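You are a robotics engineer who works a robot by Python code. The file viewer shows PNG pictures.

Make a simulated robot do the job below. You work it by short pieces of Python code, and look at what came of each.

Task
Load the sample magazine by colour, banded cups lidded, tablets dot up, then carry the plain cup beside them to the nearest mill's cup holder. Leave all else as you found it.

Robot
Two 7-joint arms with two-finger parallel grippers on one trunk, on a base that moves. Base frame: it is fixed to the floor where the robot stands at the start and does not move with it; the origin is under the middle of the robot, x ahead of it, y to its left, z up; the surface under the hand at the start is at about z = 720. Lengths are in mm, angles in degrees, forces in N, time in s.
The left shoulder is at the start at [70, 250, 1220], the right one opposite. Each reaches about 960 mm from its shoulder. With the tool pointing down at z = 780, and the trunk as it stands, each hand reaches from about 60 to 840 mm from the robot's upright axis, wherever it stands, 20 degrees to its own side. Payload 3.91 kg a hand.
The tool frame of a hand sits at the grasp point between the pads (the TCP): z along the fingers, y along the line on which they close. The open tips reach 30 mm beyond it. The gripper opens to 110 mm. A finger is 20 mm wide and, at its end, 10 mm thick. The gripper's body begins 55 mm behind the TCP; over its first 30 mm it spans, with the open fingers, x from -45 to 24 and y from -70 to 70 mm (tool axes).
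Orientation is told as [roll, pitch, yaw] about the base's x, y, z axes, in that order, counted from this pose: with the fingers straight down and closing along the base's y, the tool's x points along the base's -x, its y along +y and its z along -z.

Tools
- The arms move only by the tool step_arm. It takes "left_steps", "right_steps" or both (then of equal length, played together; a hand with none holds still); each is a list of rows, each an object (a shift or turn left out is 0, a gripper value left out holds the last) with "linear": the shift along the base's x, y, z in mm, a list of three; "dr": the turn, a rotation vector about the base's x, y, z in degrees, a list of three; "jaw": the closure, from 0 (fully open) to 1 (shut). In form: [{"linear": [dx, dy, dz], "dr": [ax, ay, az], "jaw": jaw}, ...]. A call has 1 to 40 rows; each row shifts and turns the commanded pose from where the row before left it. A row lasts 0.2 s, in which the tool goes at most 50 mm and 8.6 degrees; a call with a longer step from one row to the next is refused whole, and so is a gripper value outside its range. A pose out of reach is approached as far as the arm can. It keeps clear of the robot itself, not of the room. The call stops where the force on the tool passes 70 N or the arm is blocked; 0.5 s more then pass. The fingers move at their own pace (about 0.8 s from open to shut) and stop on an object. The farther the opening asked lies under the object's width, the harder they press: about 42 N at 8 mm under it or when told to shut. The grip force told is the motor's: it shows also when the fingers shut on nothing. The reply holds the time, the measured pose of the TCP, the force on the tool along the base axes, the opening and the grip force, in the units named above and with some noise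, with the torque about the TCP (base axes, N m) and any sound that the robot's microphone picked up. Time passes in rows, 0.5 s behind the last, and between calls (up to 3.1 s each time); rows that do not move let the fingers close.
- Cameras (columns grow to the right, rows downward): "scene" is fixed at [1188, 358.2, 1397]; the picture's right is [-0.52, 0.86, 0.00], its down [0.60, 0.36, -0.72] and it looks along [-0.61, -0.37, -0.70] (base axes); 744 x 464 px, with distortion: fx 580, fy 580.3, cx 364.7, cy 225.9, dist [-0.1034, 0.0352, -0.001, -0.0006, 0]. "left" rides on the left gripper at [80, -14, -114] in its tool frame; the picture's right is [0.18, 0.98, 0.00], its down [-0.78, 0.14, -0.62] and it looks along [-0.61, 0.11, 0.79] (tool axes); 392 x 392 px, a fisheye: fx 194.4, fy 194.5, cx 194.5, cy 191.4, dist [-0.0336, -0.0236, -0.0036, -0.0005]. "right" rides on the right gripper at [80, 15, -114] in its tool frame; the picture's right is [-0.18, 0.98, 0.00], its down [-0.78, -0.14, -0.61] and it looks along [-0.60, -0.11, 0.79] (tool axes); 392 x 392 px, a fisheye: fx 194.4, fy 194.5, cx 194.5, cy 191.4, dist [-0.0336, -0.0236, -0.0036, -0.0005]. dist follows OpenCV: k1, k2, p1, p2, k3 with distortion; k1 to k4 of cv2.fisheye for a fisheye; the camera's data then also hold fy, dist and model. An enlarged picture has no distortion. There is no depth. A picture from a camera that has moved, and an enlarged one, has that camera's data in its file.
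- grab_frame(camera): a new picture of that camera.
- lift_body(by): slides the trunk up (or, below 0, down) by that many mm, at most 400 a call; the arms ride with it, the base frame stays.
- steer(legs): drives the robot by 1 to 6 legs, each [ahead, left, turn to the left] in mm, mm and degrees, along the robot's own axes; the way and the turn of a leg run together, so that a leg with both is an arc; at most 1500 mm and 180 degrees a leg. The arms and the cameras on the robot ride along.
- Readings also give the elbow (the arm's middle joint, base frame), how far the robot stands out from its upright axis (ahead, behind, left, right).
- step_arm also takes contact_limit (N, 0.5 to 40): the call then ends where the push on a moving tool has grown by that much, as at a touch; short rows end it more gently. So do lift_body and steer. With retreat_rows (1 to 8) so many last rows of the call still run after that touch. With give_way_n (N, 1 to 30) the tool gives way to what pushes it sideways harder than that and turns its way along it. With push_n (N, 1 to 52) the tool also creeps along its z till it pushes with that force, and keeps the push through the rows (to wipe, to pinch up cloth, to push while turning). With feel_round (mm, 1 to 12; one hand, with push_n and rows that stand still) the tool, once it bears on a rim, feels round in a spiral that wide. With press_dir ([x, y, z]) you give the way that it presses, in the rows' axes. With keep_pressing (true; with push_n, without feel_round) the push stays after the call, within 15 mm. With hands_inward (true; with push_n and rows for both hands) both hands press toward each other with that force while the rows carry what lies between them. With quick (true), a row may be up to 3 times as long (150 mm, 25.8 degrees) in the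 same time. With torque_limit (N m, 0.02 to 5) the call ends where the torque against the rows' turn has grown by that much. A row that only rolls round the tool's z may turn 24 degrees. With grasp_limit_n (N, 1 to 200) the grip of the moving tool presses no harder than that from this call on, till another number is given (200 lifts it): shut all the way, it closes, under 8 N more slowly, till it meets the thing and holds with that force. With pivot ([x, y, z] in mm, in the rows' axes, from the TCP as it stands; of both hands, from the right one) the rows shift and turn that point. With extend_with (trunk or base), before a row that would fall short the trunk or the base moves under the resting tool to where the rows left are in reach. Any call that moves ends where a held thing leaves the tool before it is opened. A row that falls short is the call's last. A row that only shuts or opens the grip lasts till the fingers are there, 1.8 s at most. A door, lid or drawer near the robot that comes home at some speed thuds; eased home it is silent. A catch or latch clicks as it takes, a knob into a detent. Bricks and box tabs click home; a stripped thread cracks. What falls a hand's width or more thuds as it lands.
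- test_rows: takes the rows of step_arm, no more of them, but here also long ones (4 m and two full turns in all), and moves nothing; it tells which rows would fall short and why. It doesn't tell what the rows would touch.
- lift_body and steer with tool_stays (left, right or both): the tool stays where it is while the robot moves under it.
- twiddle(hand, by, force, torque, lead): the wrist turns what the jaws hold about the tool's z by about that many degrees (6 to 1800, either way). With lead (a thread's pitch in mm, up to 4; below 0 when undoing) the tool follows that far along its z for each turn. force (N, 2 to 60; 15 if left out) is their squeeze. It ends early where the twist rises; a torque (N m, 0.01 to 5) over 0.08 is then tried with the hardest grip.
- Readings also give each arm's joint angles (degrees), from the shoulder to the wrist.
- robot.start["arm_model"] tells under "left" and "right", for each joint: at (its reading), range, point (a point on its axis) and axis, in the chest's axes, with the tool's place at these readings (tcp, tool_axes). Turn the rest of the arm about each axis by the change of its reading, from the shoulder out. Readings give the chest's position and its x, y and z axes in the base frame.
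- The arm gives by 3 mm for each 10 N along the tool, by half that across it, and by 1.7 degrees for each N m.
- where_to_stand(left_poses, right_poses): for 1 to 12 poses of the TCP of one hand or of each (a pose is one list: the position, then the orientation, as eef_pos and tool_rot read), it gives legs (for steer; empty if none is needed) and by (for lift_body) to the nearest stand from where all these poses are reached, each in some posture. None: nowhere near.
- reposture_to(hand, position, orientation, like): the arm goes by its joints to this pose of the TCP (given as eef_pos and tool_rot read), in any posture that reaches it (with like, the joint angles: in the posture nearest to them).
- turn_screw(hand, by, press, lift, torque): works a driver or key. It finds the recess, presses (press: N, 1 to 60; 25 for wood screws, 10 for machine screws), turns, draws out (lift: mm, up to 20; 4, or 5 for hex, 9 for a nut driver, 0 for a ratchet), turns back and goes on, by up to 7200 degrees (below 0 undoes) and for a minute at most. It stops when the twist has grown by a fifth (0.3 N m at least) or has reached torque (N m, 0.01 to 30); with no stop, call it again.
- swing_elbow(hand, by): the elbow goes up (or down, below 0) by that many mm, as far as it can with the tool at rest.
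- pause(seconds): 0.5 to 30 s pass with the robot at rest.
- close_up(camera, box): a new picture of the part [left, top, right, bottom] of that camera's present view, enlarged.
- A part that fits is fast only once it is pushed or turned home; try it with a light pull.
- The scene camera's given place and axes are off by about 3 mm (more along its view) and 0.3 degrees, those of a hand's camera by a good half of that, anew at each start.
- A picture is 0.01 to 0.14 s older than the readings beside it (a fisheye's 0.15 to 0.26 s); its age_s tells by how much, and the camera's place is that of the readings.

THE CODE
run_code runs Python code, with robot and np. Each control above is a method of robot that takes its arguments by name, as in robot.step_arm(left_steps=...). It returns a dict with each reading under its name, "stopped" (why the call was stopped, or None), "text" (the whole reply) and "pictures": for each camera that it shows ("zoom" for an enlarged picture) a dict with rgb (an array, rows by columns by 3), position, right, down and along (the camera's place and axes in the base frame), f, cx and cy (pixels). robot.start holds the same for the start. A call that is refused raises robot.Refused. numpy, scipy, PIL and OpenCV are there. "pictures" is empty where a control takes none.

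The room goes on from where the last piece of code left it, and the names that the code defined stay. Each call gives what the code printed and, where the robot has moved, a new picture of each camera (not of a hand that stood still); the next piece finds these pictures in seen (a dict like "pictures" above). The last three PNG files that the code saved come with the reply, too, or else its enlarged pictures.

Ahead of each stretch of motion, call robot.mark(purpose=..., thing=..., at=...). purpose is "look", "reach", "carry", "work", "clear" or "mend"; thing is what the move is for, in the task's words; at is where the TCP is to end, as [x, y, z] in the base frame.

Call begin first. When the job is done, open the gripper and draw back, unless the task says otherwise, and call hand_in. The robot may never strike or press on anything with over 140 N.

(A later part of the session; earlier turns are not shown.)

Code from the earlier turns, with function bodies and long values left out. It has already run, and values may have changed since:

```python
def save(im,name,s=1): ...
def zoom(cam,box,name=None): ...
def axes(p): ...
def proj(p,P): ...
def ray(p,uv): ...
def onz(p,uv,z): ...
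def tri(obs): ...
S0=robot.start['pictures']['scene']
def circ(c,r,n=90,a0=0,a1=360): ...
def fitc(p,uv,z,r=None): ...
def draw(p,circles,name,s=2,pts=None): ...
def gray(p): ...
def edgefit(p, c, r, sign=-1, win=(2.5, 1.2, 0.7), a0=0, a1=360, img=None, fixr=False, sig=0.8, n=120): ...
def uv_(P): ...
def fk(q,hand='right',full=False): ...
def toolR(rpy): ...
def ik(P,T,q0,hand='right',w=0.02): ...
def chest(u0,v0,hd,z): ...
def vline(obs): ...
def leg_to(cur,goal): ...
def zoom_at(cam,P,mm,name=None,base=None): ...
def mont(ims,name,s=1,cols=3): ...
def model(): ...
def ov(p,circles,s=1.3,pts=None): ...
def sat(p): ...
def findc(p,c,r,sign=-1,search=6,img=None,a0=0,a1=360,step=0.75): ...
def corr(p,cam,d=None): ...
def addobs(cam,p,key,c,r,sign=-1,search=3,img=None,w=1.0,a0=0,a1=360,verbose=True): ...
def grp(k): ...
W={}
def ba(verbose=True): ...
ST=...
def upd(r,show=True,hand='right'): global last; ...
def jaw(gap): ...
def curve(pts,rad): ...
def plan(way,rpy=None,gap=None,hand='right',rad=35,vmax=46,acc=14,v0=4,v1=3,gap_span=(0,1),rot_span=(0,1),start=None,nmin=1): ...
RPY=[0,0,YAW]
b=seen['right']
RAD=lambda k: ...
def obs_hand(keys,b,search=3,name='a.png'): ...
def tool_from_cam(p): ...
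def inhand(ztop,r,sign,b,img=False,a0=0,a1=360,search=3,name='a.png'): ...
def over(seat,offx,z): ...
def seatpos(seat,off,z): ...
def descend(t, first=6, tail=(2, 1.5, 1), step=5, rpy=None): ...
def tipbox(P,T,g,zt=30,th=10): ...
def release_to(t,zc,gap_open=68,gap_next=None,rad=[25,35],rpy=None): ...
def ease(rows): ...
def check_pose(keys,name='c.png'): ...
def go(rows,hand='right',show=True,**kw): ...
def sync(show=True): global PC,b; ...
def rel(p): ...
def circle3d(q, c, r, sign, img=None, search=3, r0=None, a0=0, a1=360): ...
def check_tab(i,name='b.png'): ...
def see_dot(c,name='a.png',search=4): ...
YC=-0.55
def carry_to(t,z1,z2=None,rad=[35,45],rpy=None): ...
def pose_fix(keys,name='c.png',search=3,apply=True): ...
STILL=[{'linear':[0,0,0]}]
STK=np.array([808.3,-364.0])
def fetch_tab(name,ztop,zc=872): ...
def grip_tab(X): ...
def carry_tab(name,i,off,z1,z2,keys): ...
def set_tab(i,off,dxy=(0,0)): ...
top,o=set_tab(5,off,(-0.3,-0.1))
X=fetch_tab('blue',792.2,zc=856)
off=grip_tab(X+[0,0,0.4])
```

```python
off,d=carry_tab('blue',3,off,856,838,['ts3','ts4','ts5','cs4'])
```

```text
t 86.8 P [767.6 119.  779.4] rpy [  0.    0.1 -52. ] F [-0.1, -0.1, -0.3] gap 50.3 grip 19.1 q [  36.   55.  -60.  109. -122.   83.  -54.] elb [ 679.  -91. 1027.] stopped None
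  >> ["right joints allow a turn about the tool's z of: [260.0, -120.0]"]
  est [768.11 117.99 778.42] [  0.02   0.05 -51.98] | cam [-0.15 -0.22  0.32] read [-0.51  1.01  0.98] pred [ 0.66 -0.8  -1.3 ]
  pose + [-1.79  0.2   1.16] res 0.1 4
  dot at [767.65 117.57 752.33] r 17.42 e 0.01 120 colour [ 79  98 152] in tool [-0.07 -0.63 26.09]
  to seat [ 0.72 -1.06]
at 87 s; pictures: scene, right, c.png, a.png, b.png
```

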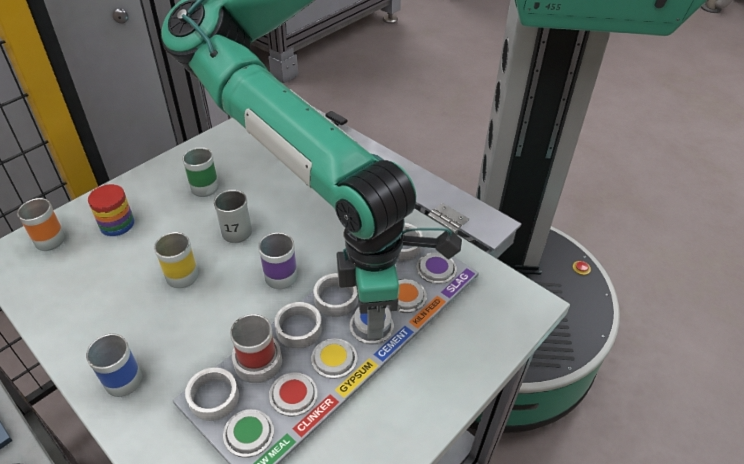

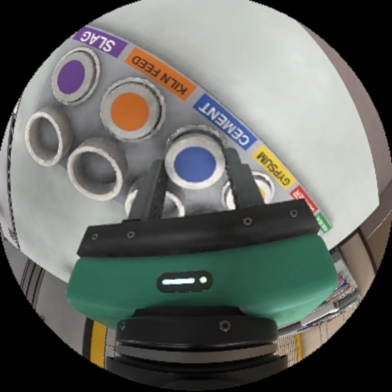

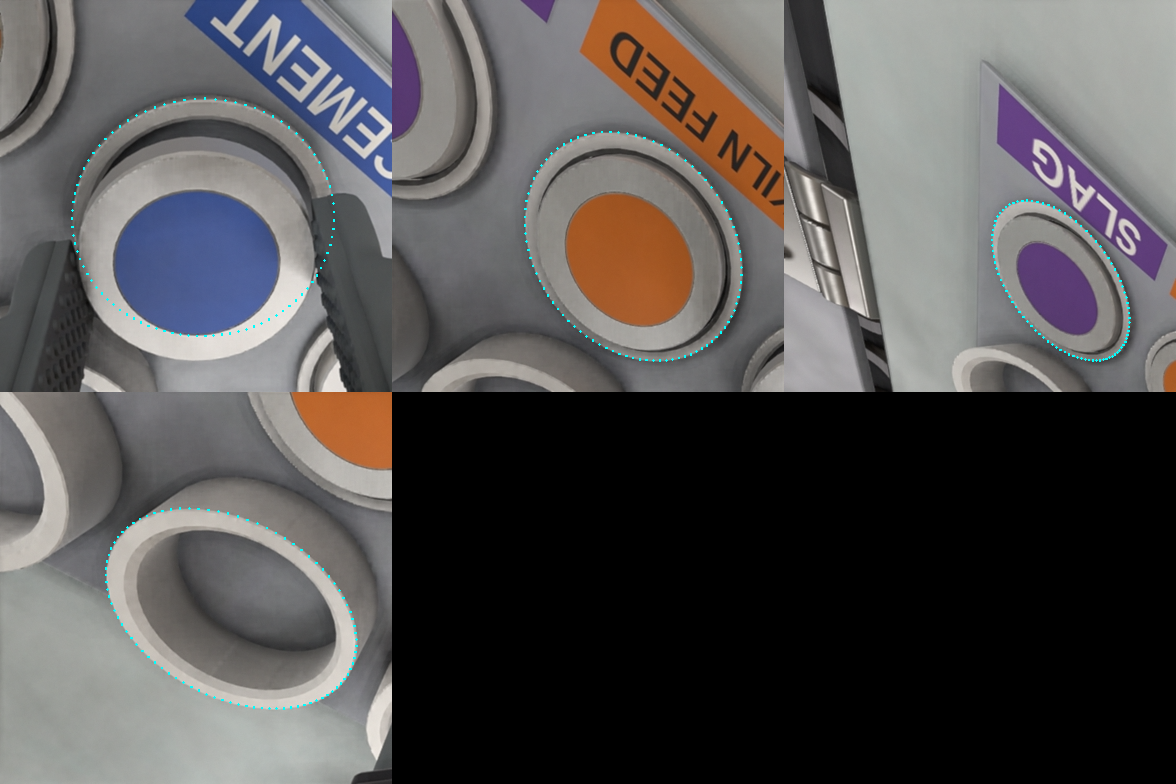

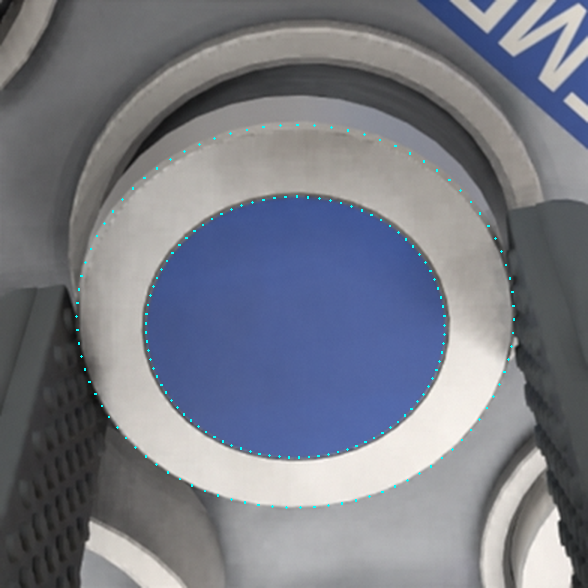

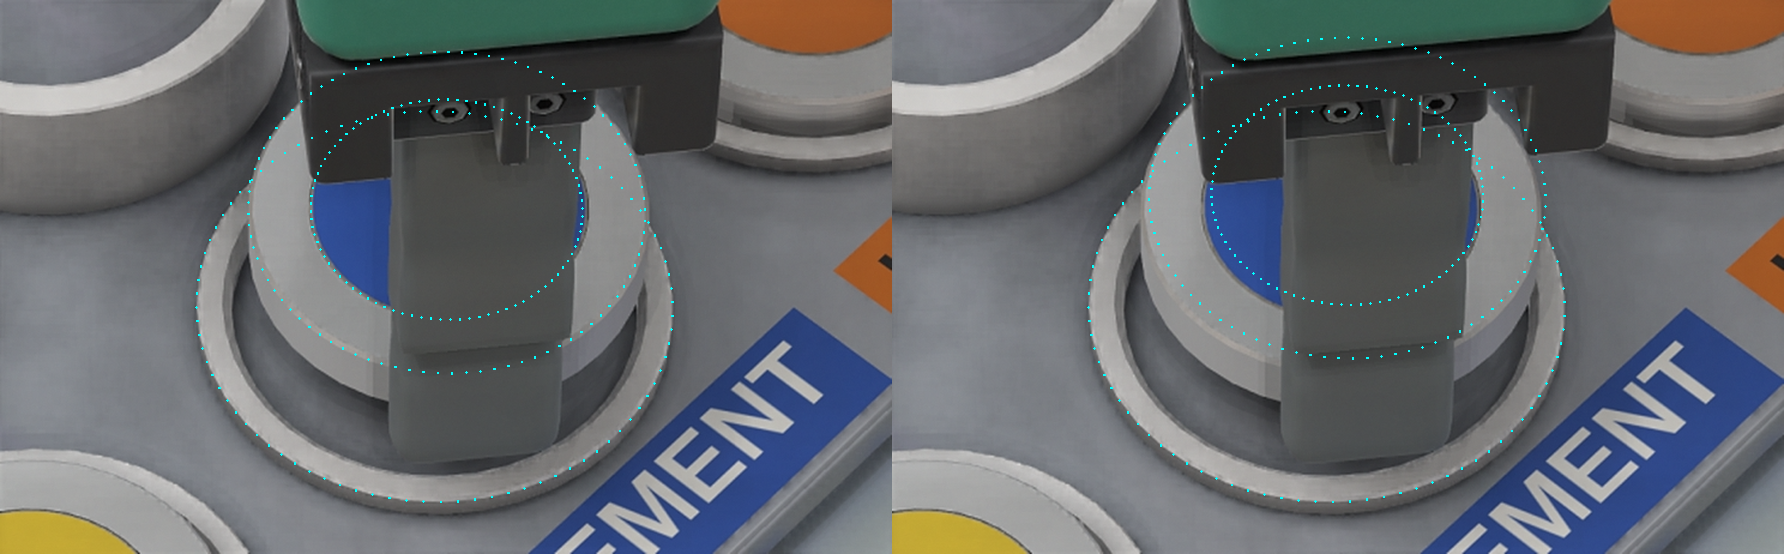

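```python
top,o=set_tab(3,off,(-0.2,0))
assert top<740 and abs(o[2]-off[2])<0.8
def cup_xy(n):
    c=W['cup_'+n]; k=np.clip((50-c[1])/414,0,1.3); return c[:2]+k*np.array([-0.9,1.9])
def see_rim(c,name='a.png'):
    z=zoom_at('right',c,38,base=b); q=rel(z)
    cc,rr,e,n=findc(q,c,23.7,+1,4); ov(q,[(cc,rr)],1.5).save(name)
    o=toolR(ST['right']['rpy']).T@(cc-ST['right']['P']); print('  rim at',cc,'r',rr,e,n,'in tool',o); return cc,o
def fetch_cup(n,zc,gap0=62,thing=None):
    xy=cup_xy(n); t=seatpos(xy,[0,YC],785); P=ST['right']['P']
    robot.mark(purpose='reach',thing=thing or n+' banded cup',at=[float(x) for x in t])
    rows=[{'jaw':jaw(gap0)}]+ease(plan([[P[0],P[1],zc],[t[0],t[1],zc],t],RPY,rad=[22,28],gap=78,gap_span=(0.35,1),acc=11))+[{'jaw':1.0}]
    go(rows,grasp_limit_n=25); sync()
    cc,o=see_rim(np.r_[xy,790.3]); return o
off=fetch_cup('purple',846); check_tab(3,'c.png')
```

```text
t 88.7 P [770.1 117.2 764.4] rpy [  0.    0.2 -52. ] F [0.1, 0.4, 2.5] gap 50.3 grip 18.4 q [  35.   55.  -60.  108. -123.   82.  -55.] elb [ 677.  -88. 1018.] stopped None
  >> ["right joints allow a turn about the tool's z of: [260.0, -120.0]"]
  est [769.36 116.92 763.96] [  0.01   0.07 -52.01] | cam [-0.4  -0.32  0.23] read [0.74 0.28 0.44] pred [-0.34  0.04 -0.67]
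  tablet top at 737.87
  dot at [768.89 116.49 737.87] r 17.38 e 0.02 120 colour [ 79  97 151] in tool [-0.07 -0.64 26.09]
  pose + [ 0.16 -0.77  0.38] res 0.01 1
t 93.2 P [757.3 -55.2 784.3] rpy [  0.2  -0.1 -52.2] F [-0.5, 0.2, -0.2] gap 50.3 grip 24.9 q [  24.   80.  -58.  114. -114.   64.  -65.] elb [ 645. -211. 1140.] stopped None
  >> ["right joints allow a turn about the tool's z of: [240.0, -100.0]"]
  est [756.68 -54.59 784.68] [  0.08  -0.05 -52.05] | cam [-0.14 -1.19  0.06] read [ 0.62 -0.61 -0.38] pred [-0.48  1.8   0.32]
  rim at [755.06 -53.61 790.3 ] r 23.93 0.1 120 in tool [ 1.76 -0.67 -5.62]
  tablet 3 off seat [ 1.16 -0.19] r 17.44 0.0 120
at 93 s; pictures: scene, right, a.png, c.png
```

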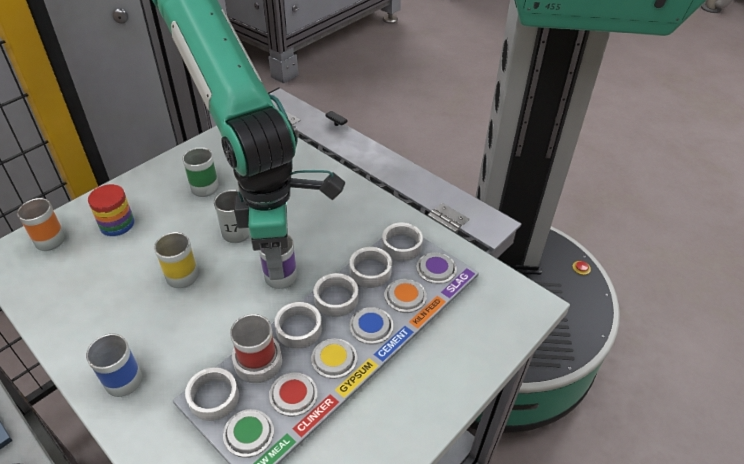

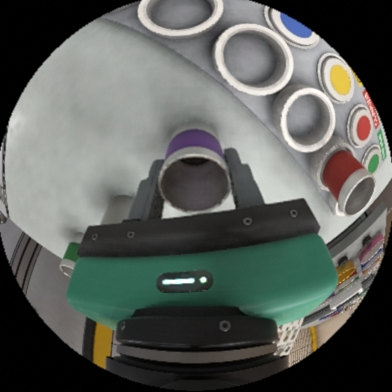

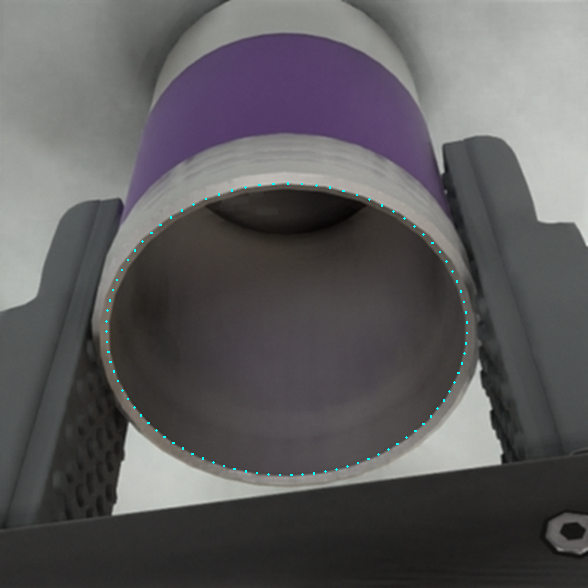

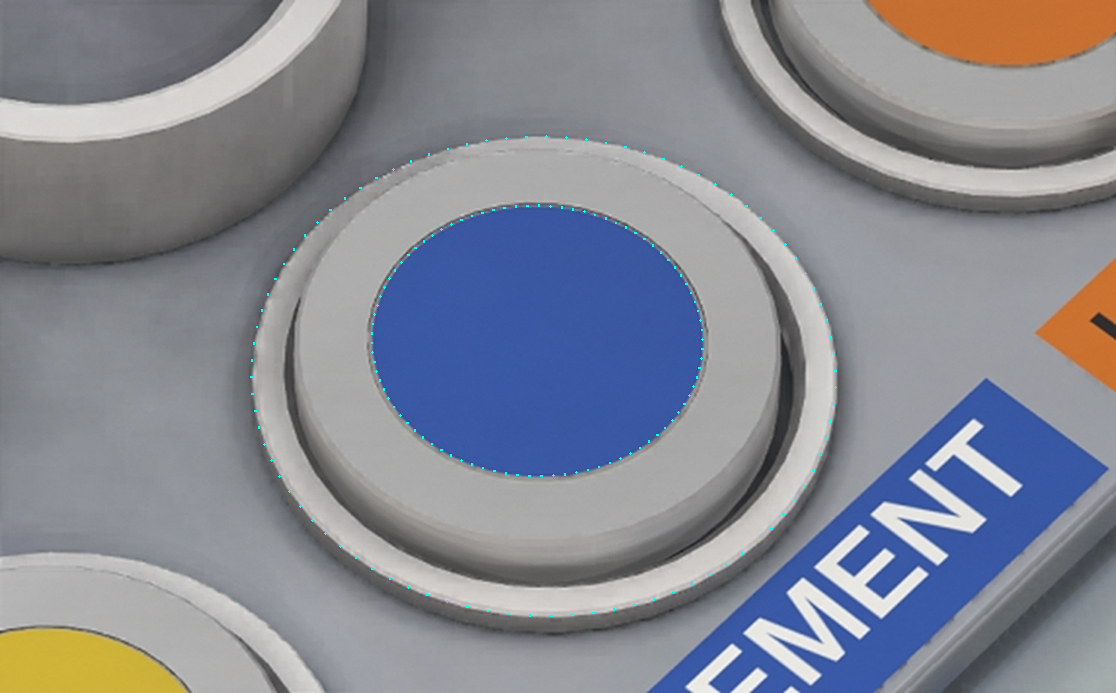

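```python
def band_scene(P,off,name='b.png',i=0):
    T=toolR(ST['right']['rpy']); cb=P+T@(off+[0,0,71.5])
    zz=zoom_at('scene',W['cs%d'%i]+[0,0,20],55,base=S0); q=corr(zz,'scene')
    ov(q,[(W['cs%d'%i],32),(cb+[0,0,24.6],25.3)],1.6).save(name); return cb
def carry_cup(n,i,off,z1,z2,keys,rad=[35,25]):
    t=seatpos(W['cs%d'%i],off,826)
    robot.mark(purpose='carry',thing=n+' banded cup',at=[float(t[0]),float(t[1]),796.])
    go(carry_to(t,z1,z2,rad=rad)+STILL); sync()
    d=pose_fix(keys,apply=False)
    cc,o=see_rim(ST['right']['P']+toolR(ST['right']['rpy'])@off)
    cb=band_scene(ST['right']['P'],o,i=i); print('  bottom',cb,'to seat',W['cs%d'%i][:2]-cb[:2])
    return o,d
off,d=carry_cup('purple',5,off,842,842,['ts5','ts4','cs4'],rad=[35,15])
```

```text
t 95.7 P [609.8  78.2 824.9] rpy [  0.2  -0.1 -52.2] F [0.0, 0.7, -2.6] gap 50.3 grip 24.6 q [  25.   65.  -60.  137. -130.   86.  -35.] elb [ 655. -156. 1049.] stopped None
  >> ["right joints allow a turn about the tool's z of: [240.0, -140.0]"]
  est [610.24  77.66 825.14] [  0.09  -0.05 -52.06] | cam [-0.15  0.39 -0.62] read [-0.44  0.54 -0.24] pred [ 0.59 -0.93  0.86]
  pose + [0.94 0.5  1.05] res 0.08 3
  rim at [608.68  78.63 830.76] r 23.96 0.1 120 in tool [ 1.72 -0.63 -5.62]
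  bottom [608.81  78.65 759.26] to seat [ 0.4  -0.94]
at 96 s; pictures: scene, right, c.png, a.png, b.png
```

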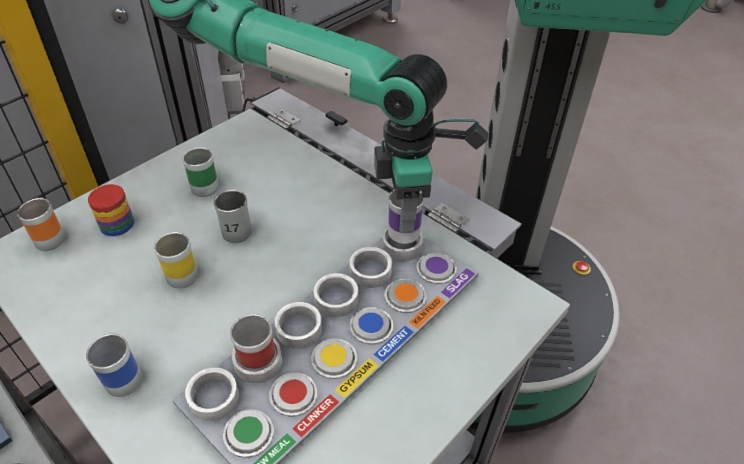

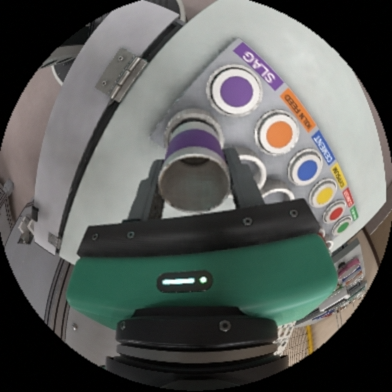

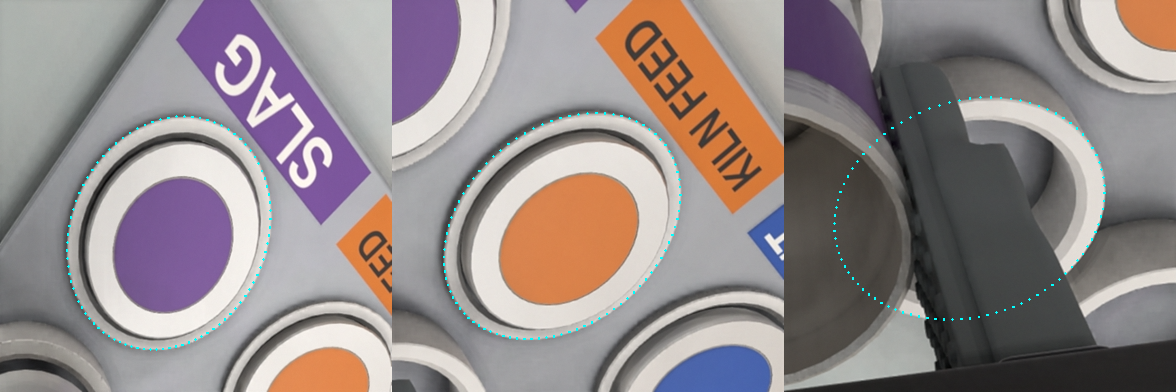

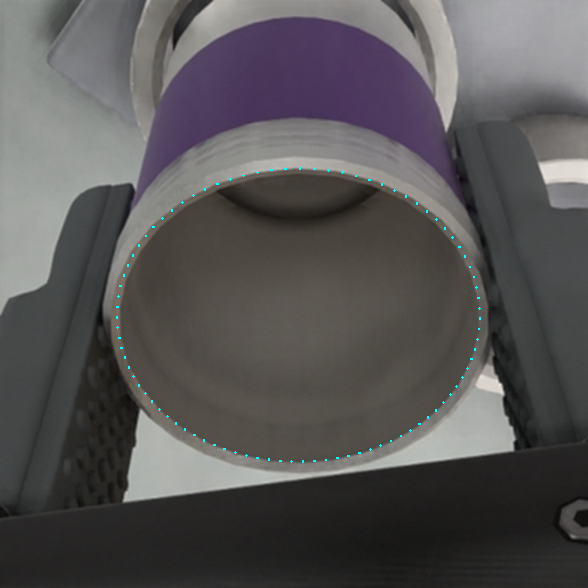

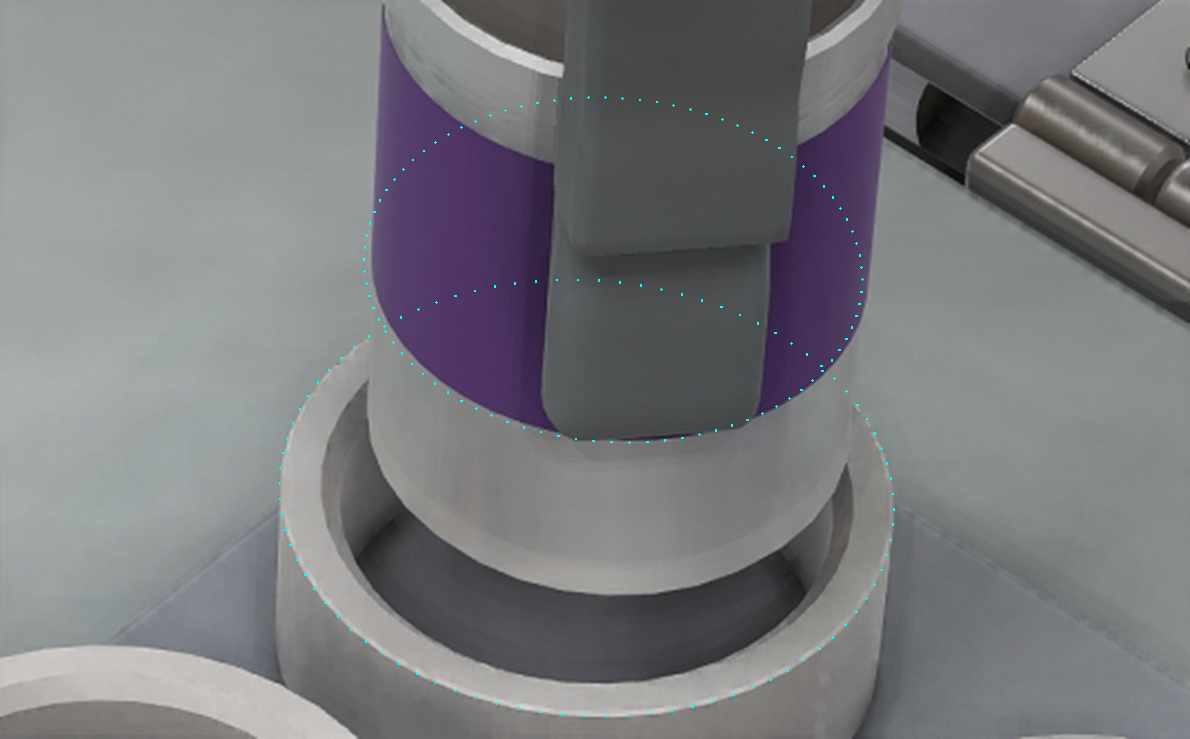

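```python
def set_cup(i,off,dxy=(0,0)):
    t=seatpos(W['cs%d'%i],off,801.8+off[2]-1.2)-[dxy[0],dxy[1],0]
    r=go(descend(t,first=3),contact_limit=8); sync()
    top=ST['right']['P'][2]-off[2]; print('  cup top at',round(top,2)); return top
top=set_cup(5,off,(0.3,0.5))
assert top<803.3
off=fetch_cup('yellow',848,gap0=66)
```

```text
t 98.4 P [610.8  77.  796.5] rpy [ -0.3   0.  -52.1] F [0.3, 1.5, -1.0] gap 50.3 grip 24.7 q [  23.   64.  -62.  134. -132.   83.  -37.] elb [ 652. -161. 1043.] stopped None
  >> ["right joints allow a turn about the tool's z of: [250.0, -140.0]"]
  est [610.34  76.53 795.55] [ -0.15   0.04 -52.06] | cam [-0.58 -0.18 -0.37] read [0.46 0.47 0.95] pred [ 0.12 -0.29 -0.58]
  cup top at 801.18
t 103.4 P [ 837.8 -184.1  784.6] rpy [  0.    0.2 -52.1] F [-0.2, 0.2, 0.1] gap 51.3 grip 26.0 q [ 21.  86. -54.  95. -98.  58. -91.] elb [ 634. -228. 1176.] stopped None
  >> ["right joints allow a turn about the tool's z of: [260.0, -80.0]"]
  est [ 837.4  -184.01  784.45] [ -0.02   0.1  -52.03] | cam [ 0.4 -0.4 -0.7] read [ 0.4  -0.09  0.15] pred [-0.8   0.49  0.55]
  rim at [ 836.2 -183.6  790.3] r 23.99 0.12 120 in tool [ 1.08 -0.7  -5.85]
at 103 s; pictures: scene, right, a.png
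```

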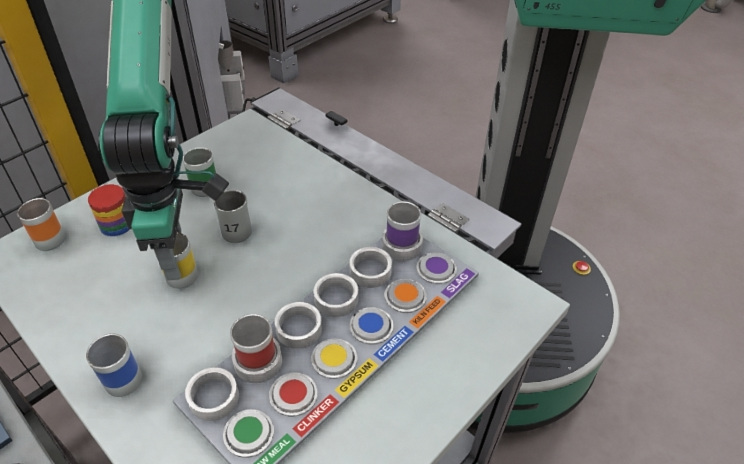

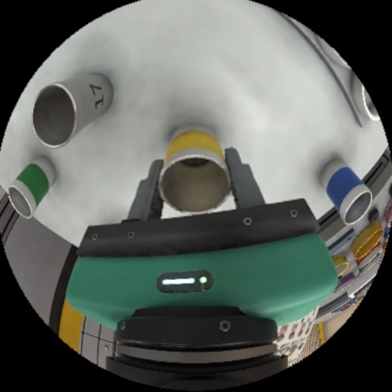

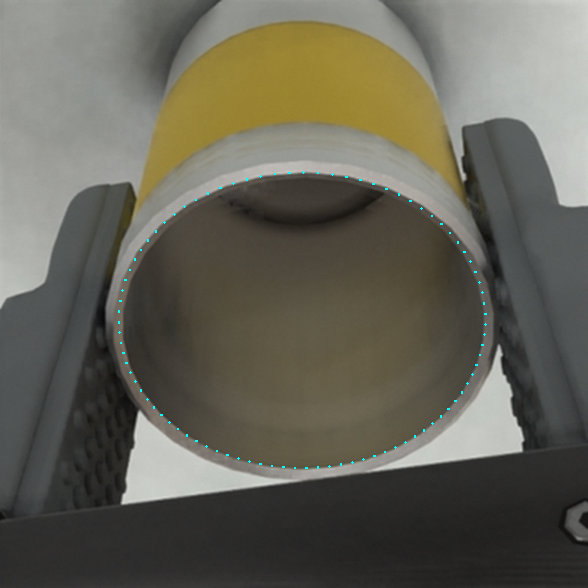

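```python
off,d=carry_cup('yellow',2,off,845,846,['ts2','ts3','cs3','ts1'],rad=[40,18])
```

```text
t 106.1 P [828.9  33.2 827.2] rpy [  0.2   0.1 -52.1] F [0.2, -0.1, -2.1] gap 51.3 grip 25.5 q [  35.   65.  -52.  106. -114.   82.  -67.] elb [ 677. -142. 1075.] stopped None
  >> ["right joints allow a turn about the tool's z of: [260.0, -100.0]"]
  est [828.41  32.91 826.4 ] [  0.1    0.05 -52.03] | cam [-0.19 -0.03 -0.4 ] read [0.49 0.29 0.8 ] pred [-0.29 -0.26 -0.4 ]
  pose + [1.08 0.11 1.07] res 0.04 4
  rim at [827.25  33.33 832.25] r 24.04 0.14 120 in tool [ 1.05 -0.65 -5.85]
  bottom [827.31  33.45 760.75] to seat [-0.4  -0.39]
at 106 s; pictures: scene, right, c.png, a.png, b.png
```

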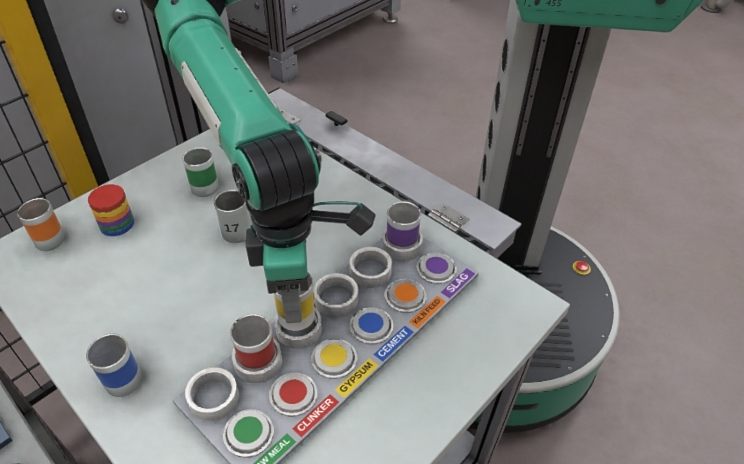

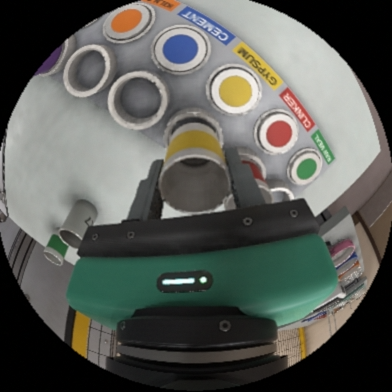

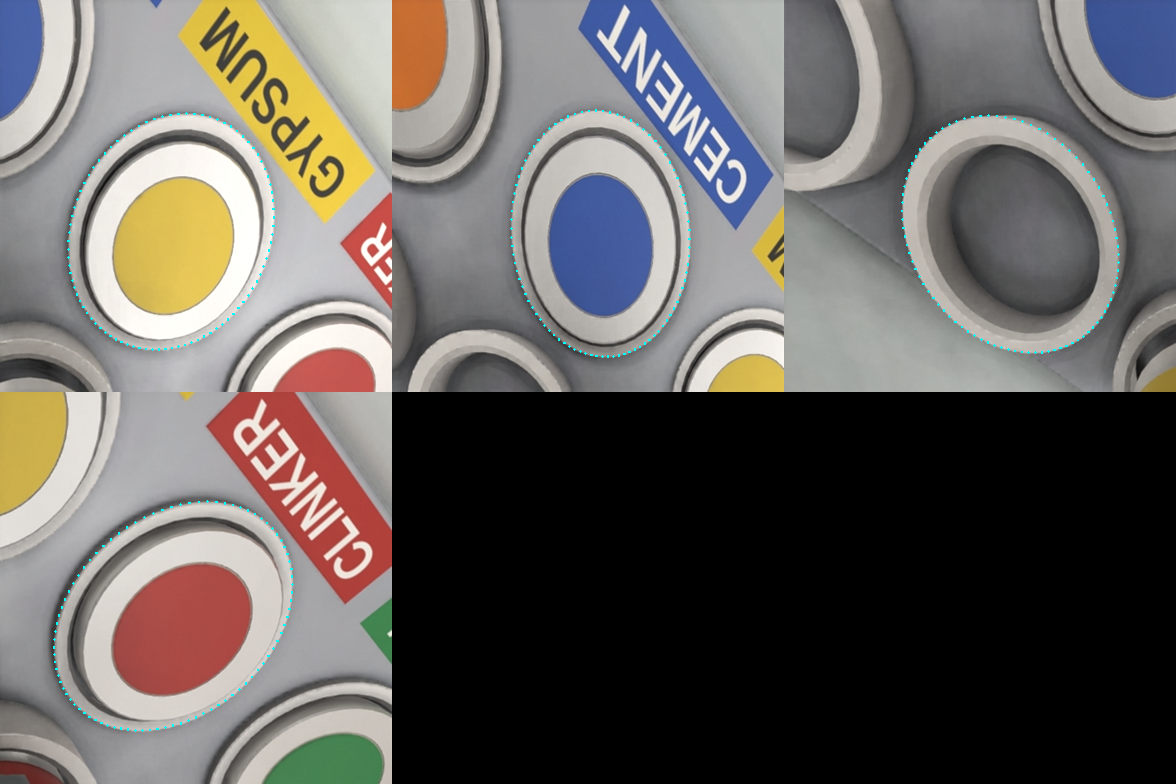

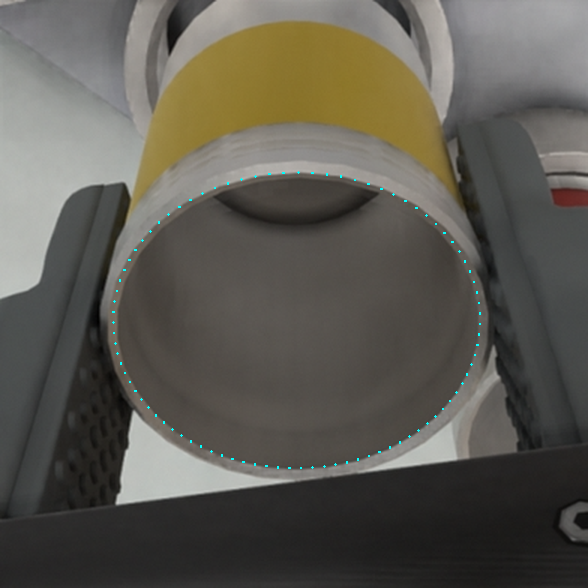

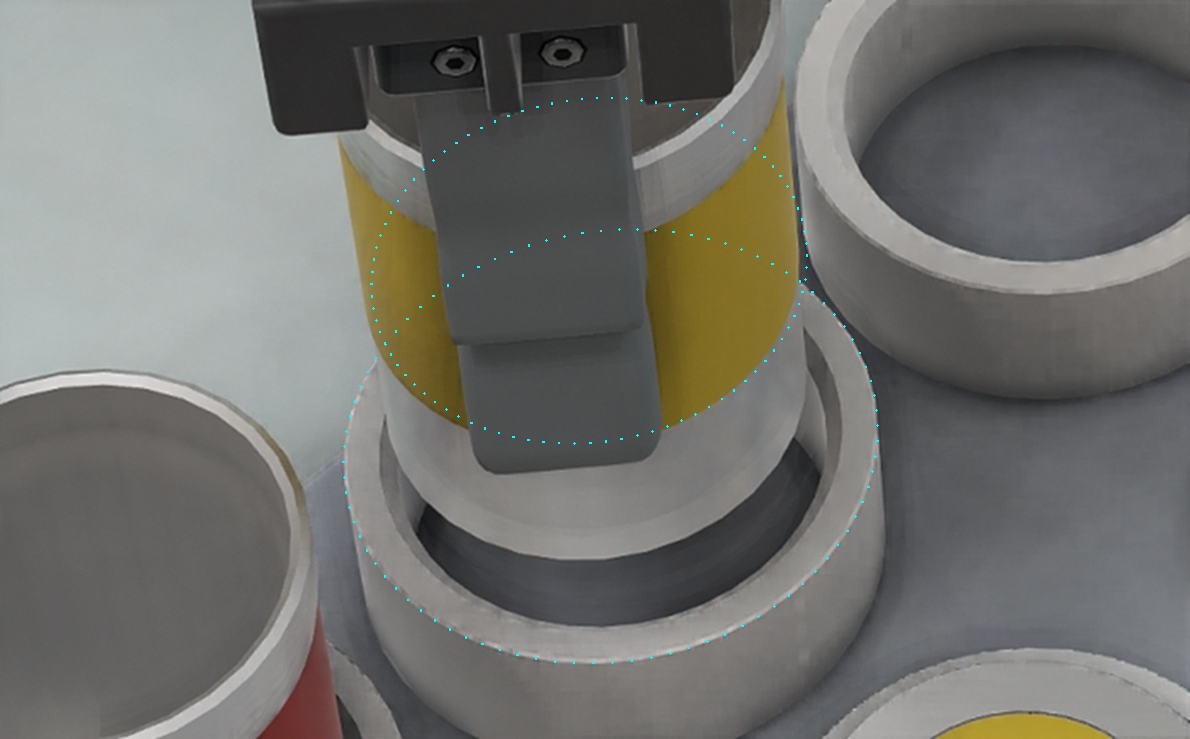

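```python
top=set_cup(2,off,(0.7,-0.3))
assert top<803.3
off=fetch_cup('blue',853,gap0=64)
```

```text
t 108.2 P [828.3  33.3 796.2] rpy [  0.1  -0.1 -52.1] F [1.3, 2.7, 0.3] gap 51.3 grip 25.9 q [  33.   64.  -54.  103. -116.   79.  -67.] elb [ 674. -137. 1067.] stopped None
  >> ["right joints allow a turn about the tool's z of: [280.0, -100.0]"]
  est [827.59  32.68 795.03] [  0.04  -0.05 -52.02] | cam [-0.49 -0.87 -0.9 ] read [0.71 0.62 1.17] pred [-0.22  0.25 -0.27]
  cup top at 800.87
t 113.6 P [1013.4 -121.9  784. ] rpy [ -0.2  -0.2 -51.9] F [-0.1, 0.3, -0.9] gap 49.9 grip 24.8 q [  44.   58.  -51.   58. -109.   77. -107.] elb [ 707.  -92. 1068.] stopped None
  >> ["right joints allow a turn about the tool's z of: [300.0, -60.0]"]
  est [1014.19 -121.82  784.27] [ -0.11  -0.06 -51.98] | cam [-0.37 -0.38 -0.45] read [-0.79 -0.08 -0.27] pred [1.16 0.46 0.73]
  rim at [1013.93 -122.45  790.3 ] r 23.97 0.11 117 in tool [-0.35 -0.6  -6.02]
at 114 s; pictures: scene, right, a.png
```

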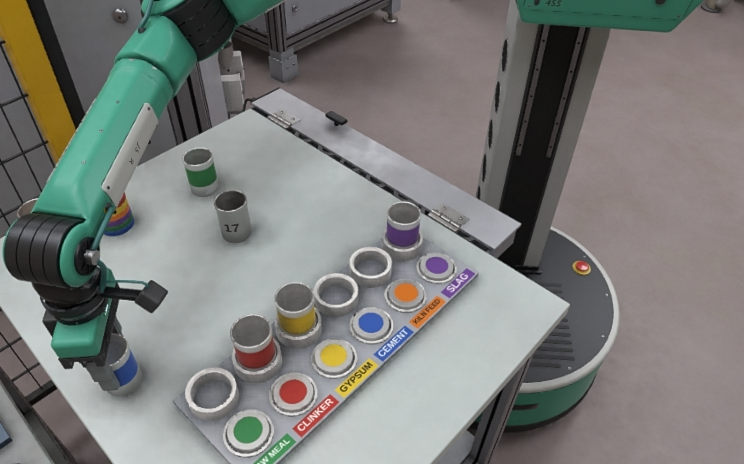

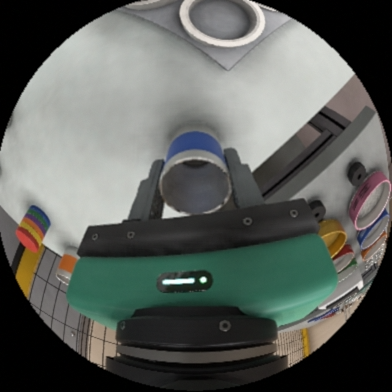

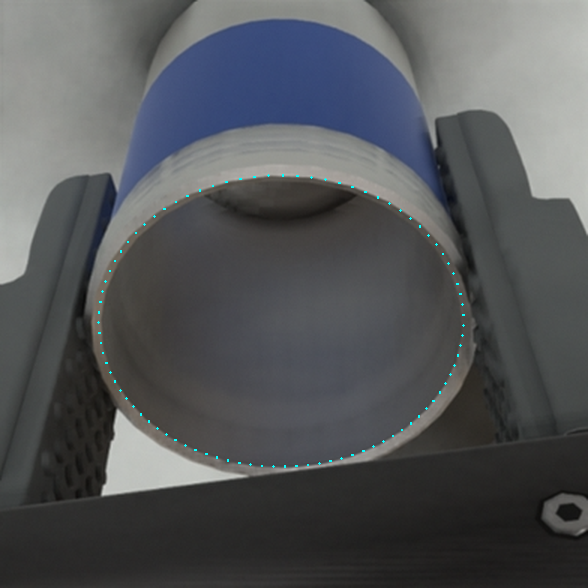

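```python
off,d=carry_cup('blue',3,off,880,888,['ts3','ts4','cs4','ts2'],rad=[60,28])
```

```text
t 116.9 P [754.6  50.7 827.6] rpy [ -0.2  -0.2 -51.9] F [0.3, 0.1, -1.8] gap 49.9 grip 25.9 q [  32.   67.  -55.  118. -117.   82.  -56.] elb [ 667. -157. 1082.] stopped None
  >> ["right joints allow a turn about the tool's z of: [250.0, -120.0]"]
  est [754.83  49.63 827.01] [ -0.1   -0.08 -51.98] | cam [ 0.43 -0.04  0.43] read [-0.23  1.07  0.59] pred [-0.2  -1.03 -1.01]
  pose + [ 0.94 -0.55  1.46] res 0.08 4
  rim at [754.49  48.99 833.04] r 23.95 0.1 119 in tool [-0.3  -0.67 -6.02]
  bottom [754.45  48.83 761.54] to seat [-0.08 -0.87]
at 117 s; pictures: scene, right, c.png, a.png, b.png
```

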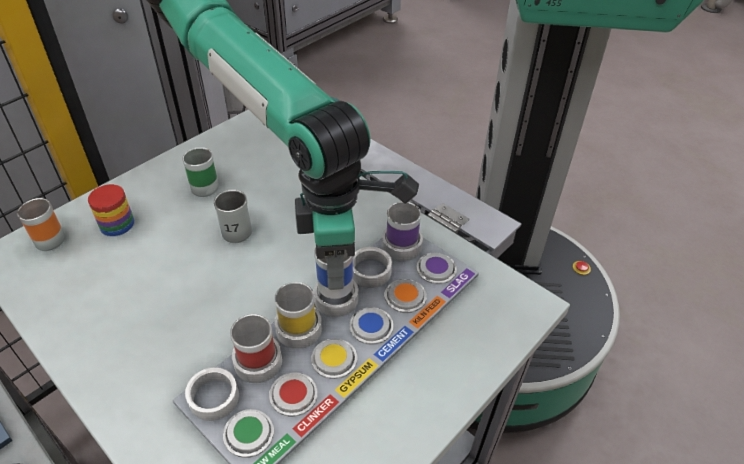

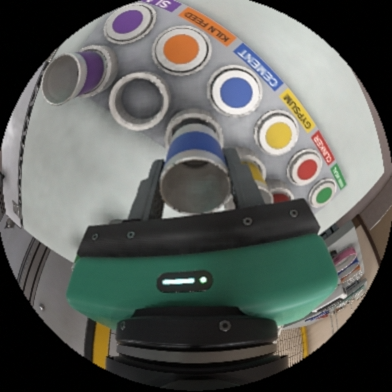

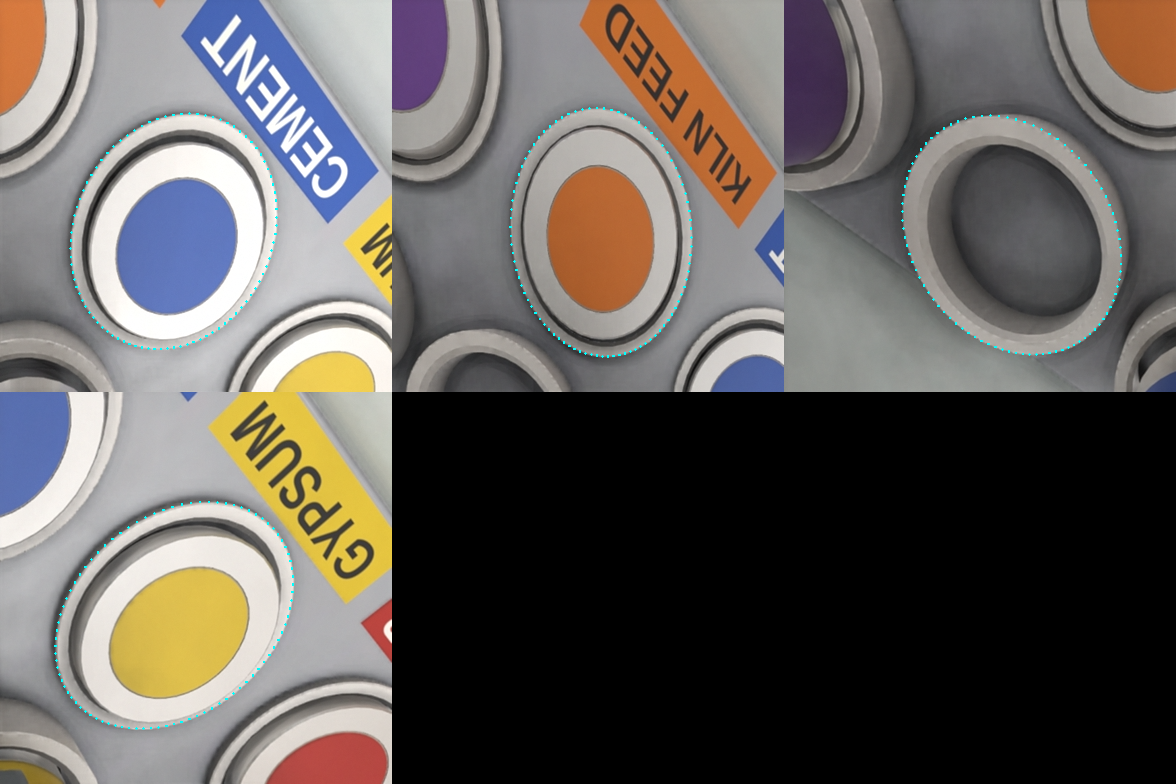

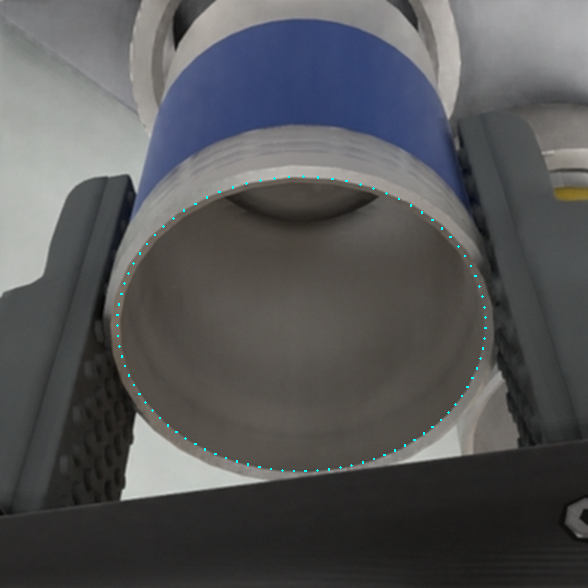

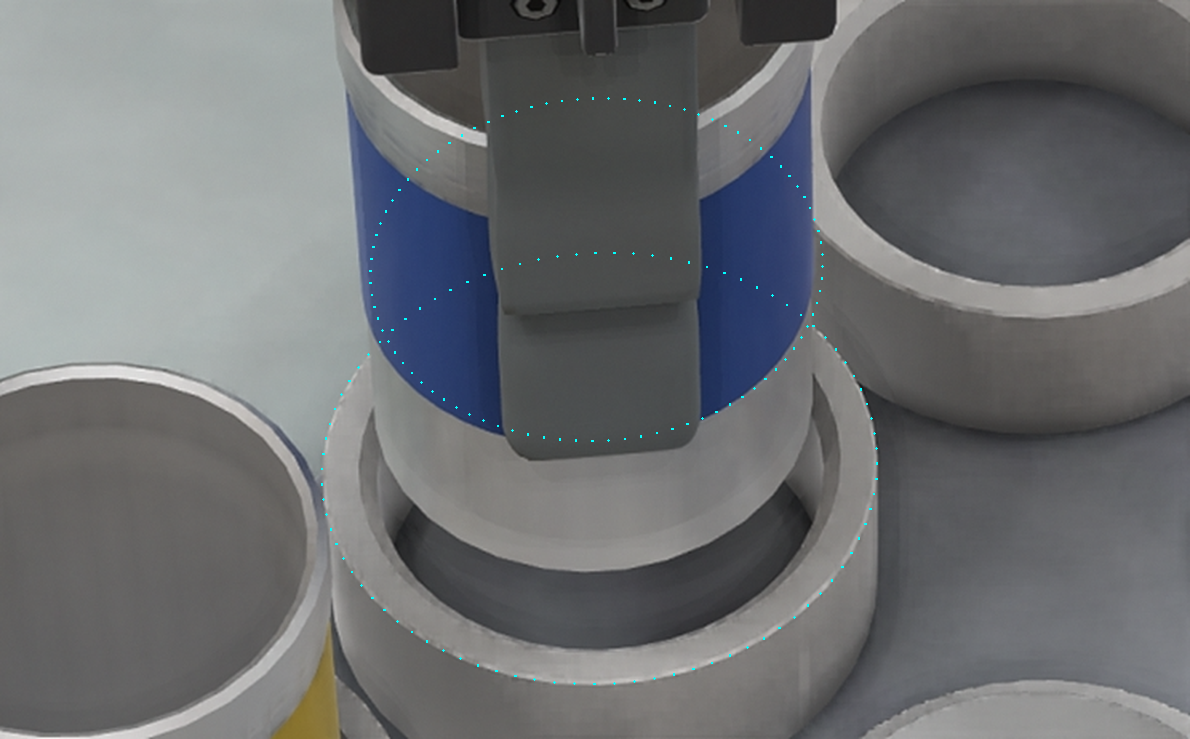

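```python
top=set_cup(3,off,(0.8,-0.7))
assert top<803.3
xy=cup_xy('orange'); P=ST['right']['P']
print(robot.test_rows(right_steps=plan([[P[0],P[1],850],[*xy,850],[*xy,785],[*xy,880]],RPY))['text'])
off=fetch_cup('orange',850,gap0=64)
```

```text
t 119.1 P [753.9  49.4 794.9] rpy [ -0.2  -0.3 -51.9] F [1.3, -0.7, 0.9] gap 49.9 grip 26.0 q [  30.   66.  -57.  115. -120.   79.  -56.] elb [ 666. -152. 1071.] stopped None
  >> ["right joints allow a turn about the tool's z of: [270.0, -120.0]"]
  est [753.62  48.87 794.46] [ -0.11  -0.16 -51.96] | cam [-0.58 -0.97 -0.55] read [0.28 0.53 0.44] pred [0.29 0.44 0.11]
  cup top at 800.49
every row is in reach
t 125.0 P [ 898.6 -431.3  785.8] rpy [  0.    0.3 -52. ] F [0.1, 0.7, 1.0] gap 50.2 grip 25.4 q [  22.   81.  -54.   50.  -75.   61. -140.] elb [ 640. -217. 1154.] stopped None
  >> ["right joints allow a turn about the tool's z of: [310.0, -30.0]"]
  est [ 897.93 -431.01  785.49] [ -0.01   0.11 -52.  ] | cam [-0.74 -0.52  0.19] read [ 0.67 -0.29  0.31] pred [ 0.07  0.81 -0.49]
  rim at [ 896.95 -430.44  790.3 ] r 24.0 0.13 116 in tool [ 1.06 -0.42 -4.8 ]
at 125 s; pictures: scene, right, a.png
```

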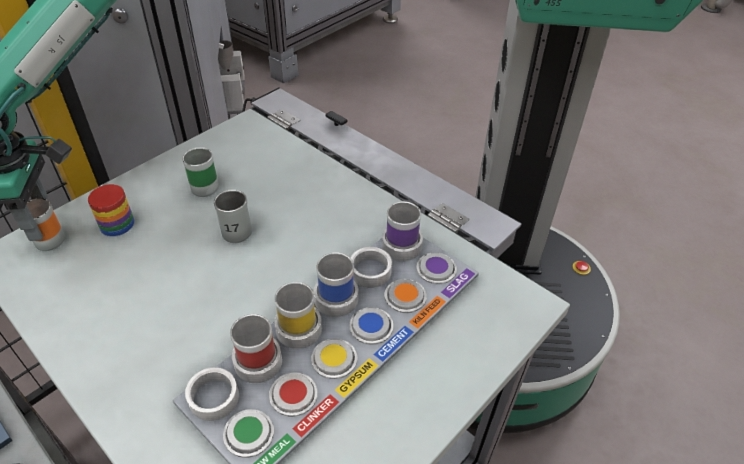

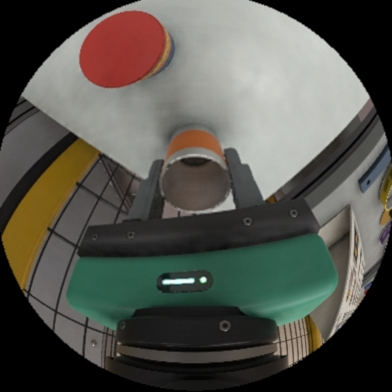

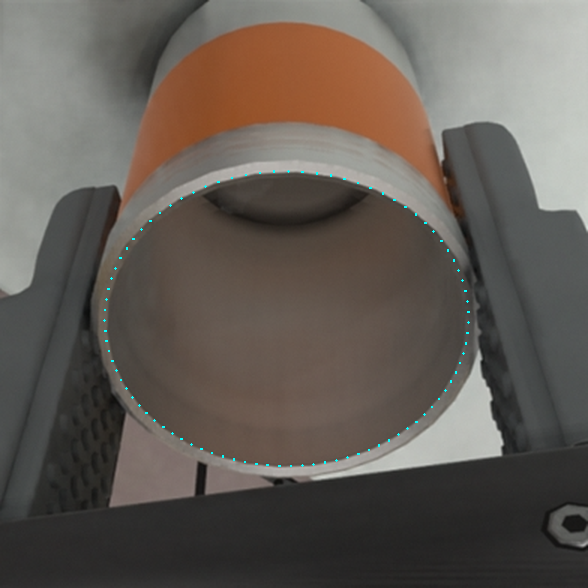

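```python
off,d=carry_cup('orange',4,off,878,888,['ts4','ts5','ts3'],rad=[38,28])
```

```text
t 130.0 P [683.5  63.2 824.9] rpy [  0.    0.2 -52. ] F [0.6, -0.2, -2.3] gap 50.2 grip 25.3 q [  25.   67.  -54.  128. -123.   83.  -47.] elb [ 656. -166. 1067.] stopped None
  >> ["right joints allow a turn about the tool's z of: [250.0, -130.0]"]
  est [682.87  62.76 825.09] [  0.02   0.09 -51.98] | cam [-0.58 -0.02 -0.71] read [ 0.63  0.44 -0.19] pred [-0.05 -0.42  0.91]
  pose + [ 0.22 -0.47  0.7 ] res 0.08 3
  rim at [681.61  63.28 829.9 ] r 23.91 0.09 120 in tool [ 1.19 -0.67 -4.8 ]
  bottom [681.57  63.38 758.4 ] to seat [ 0.27 -0.46]
at 130 s; pictures: scene, right, c.png, a.png, b.png
```

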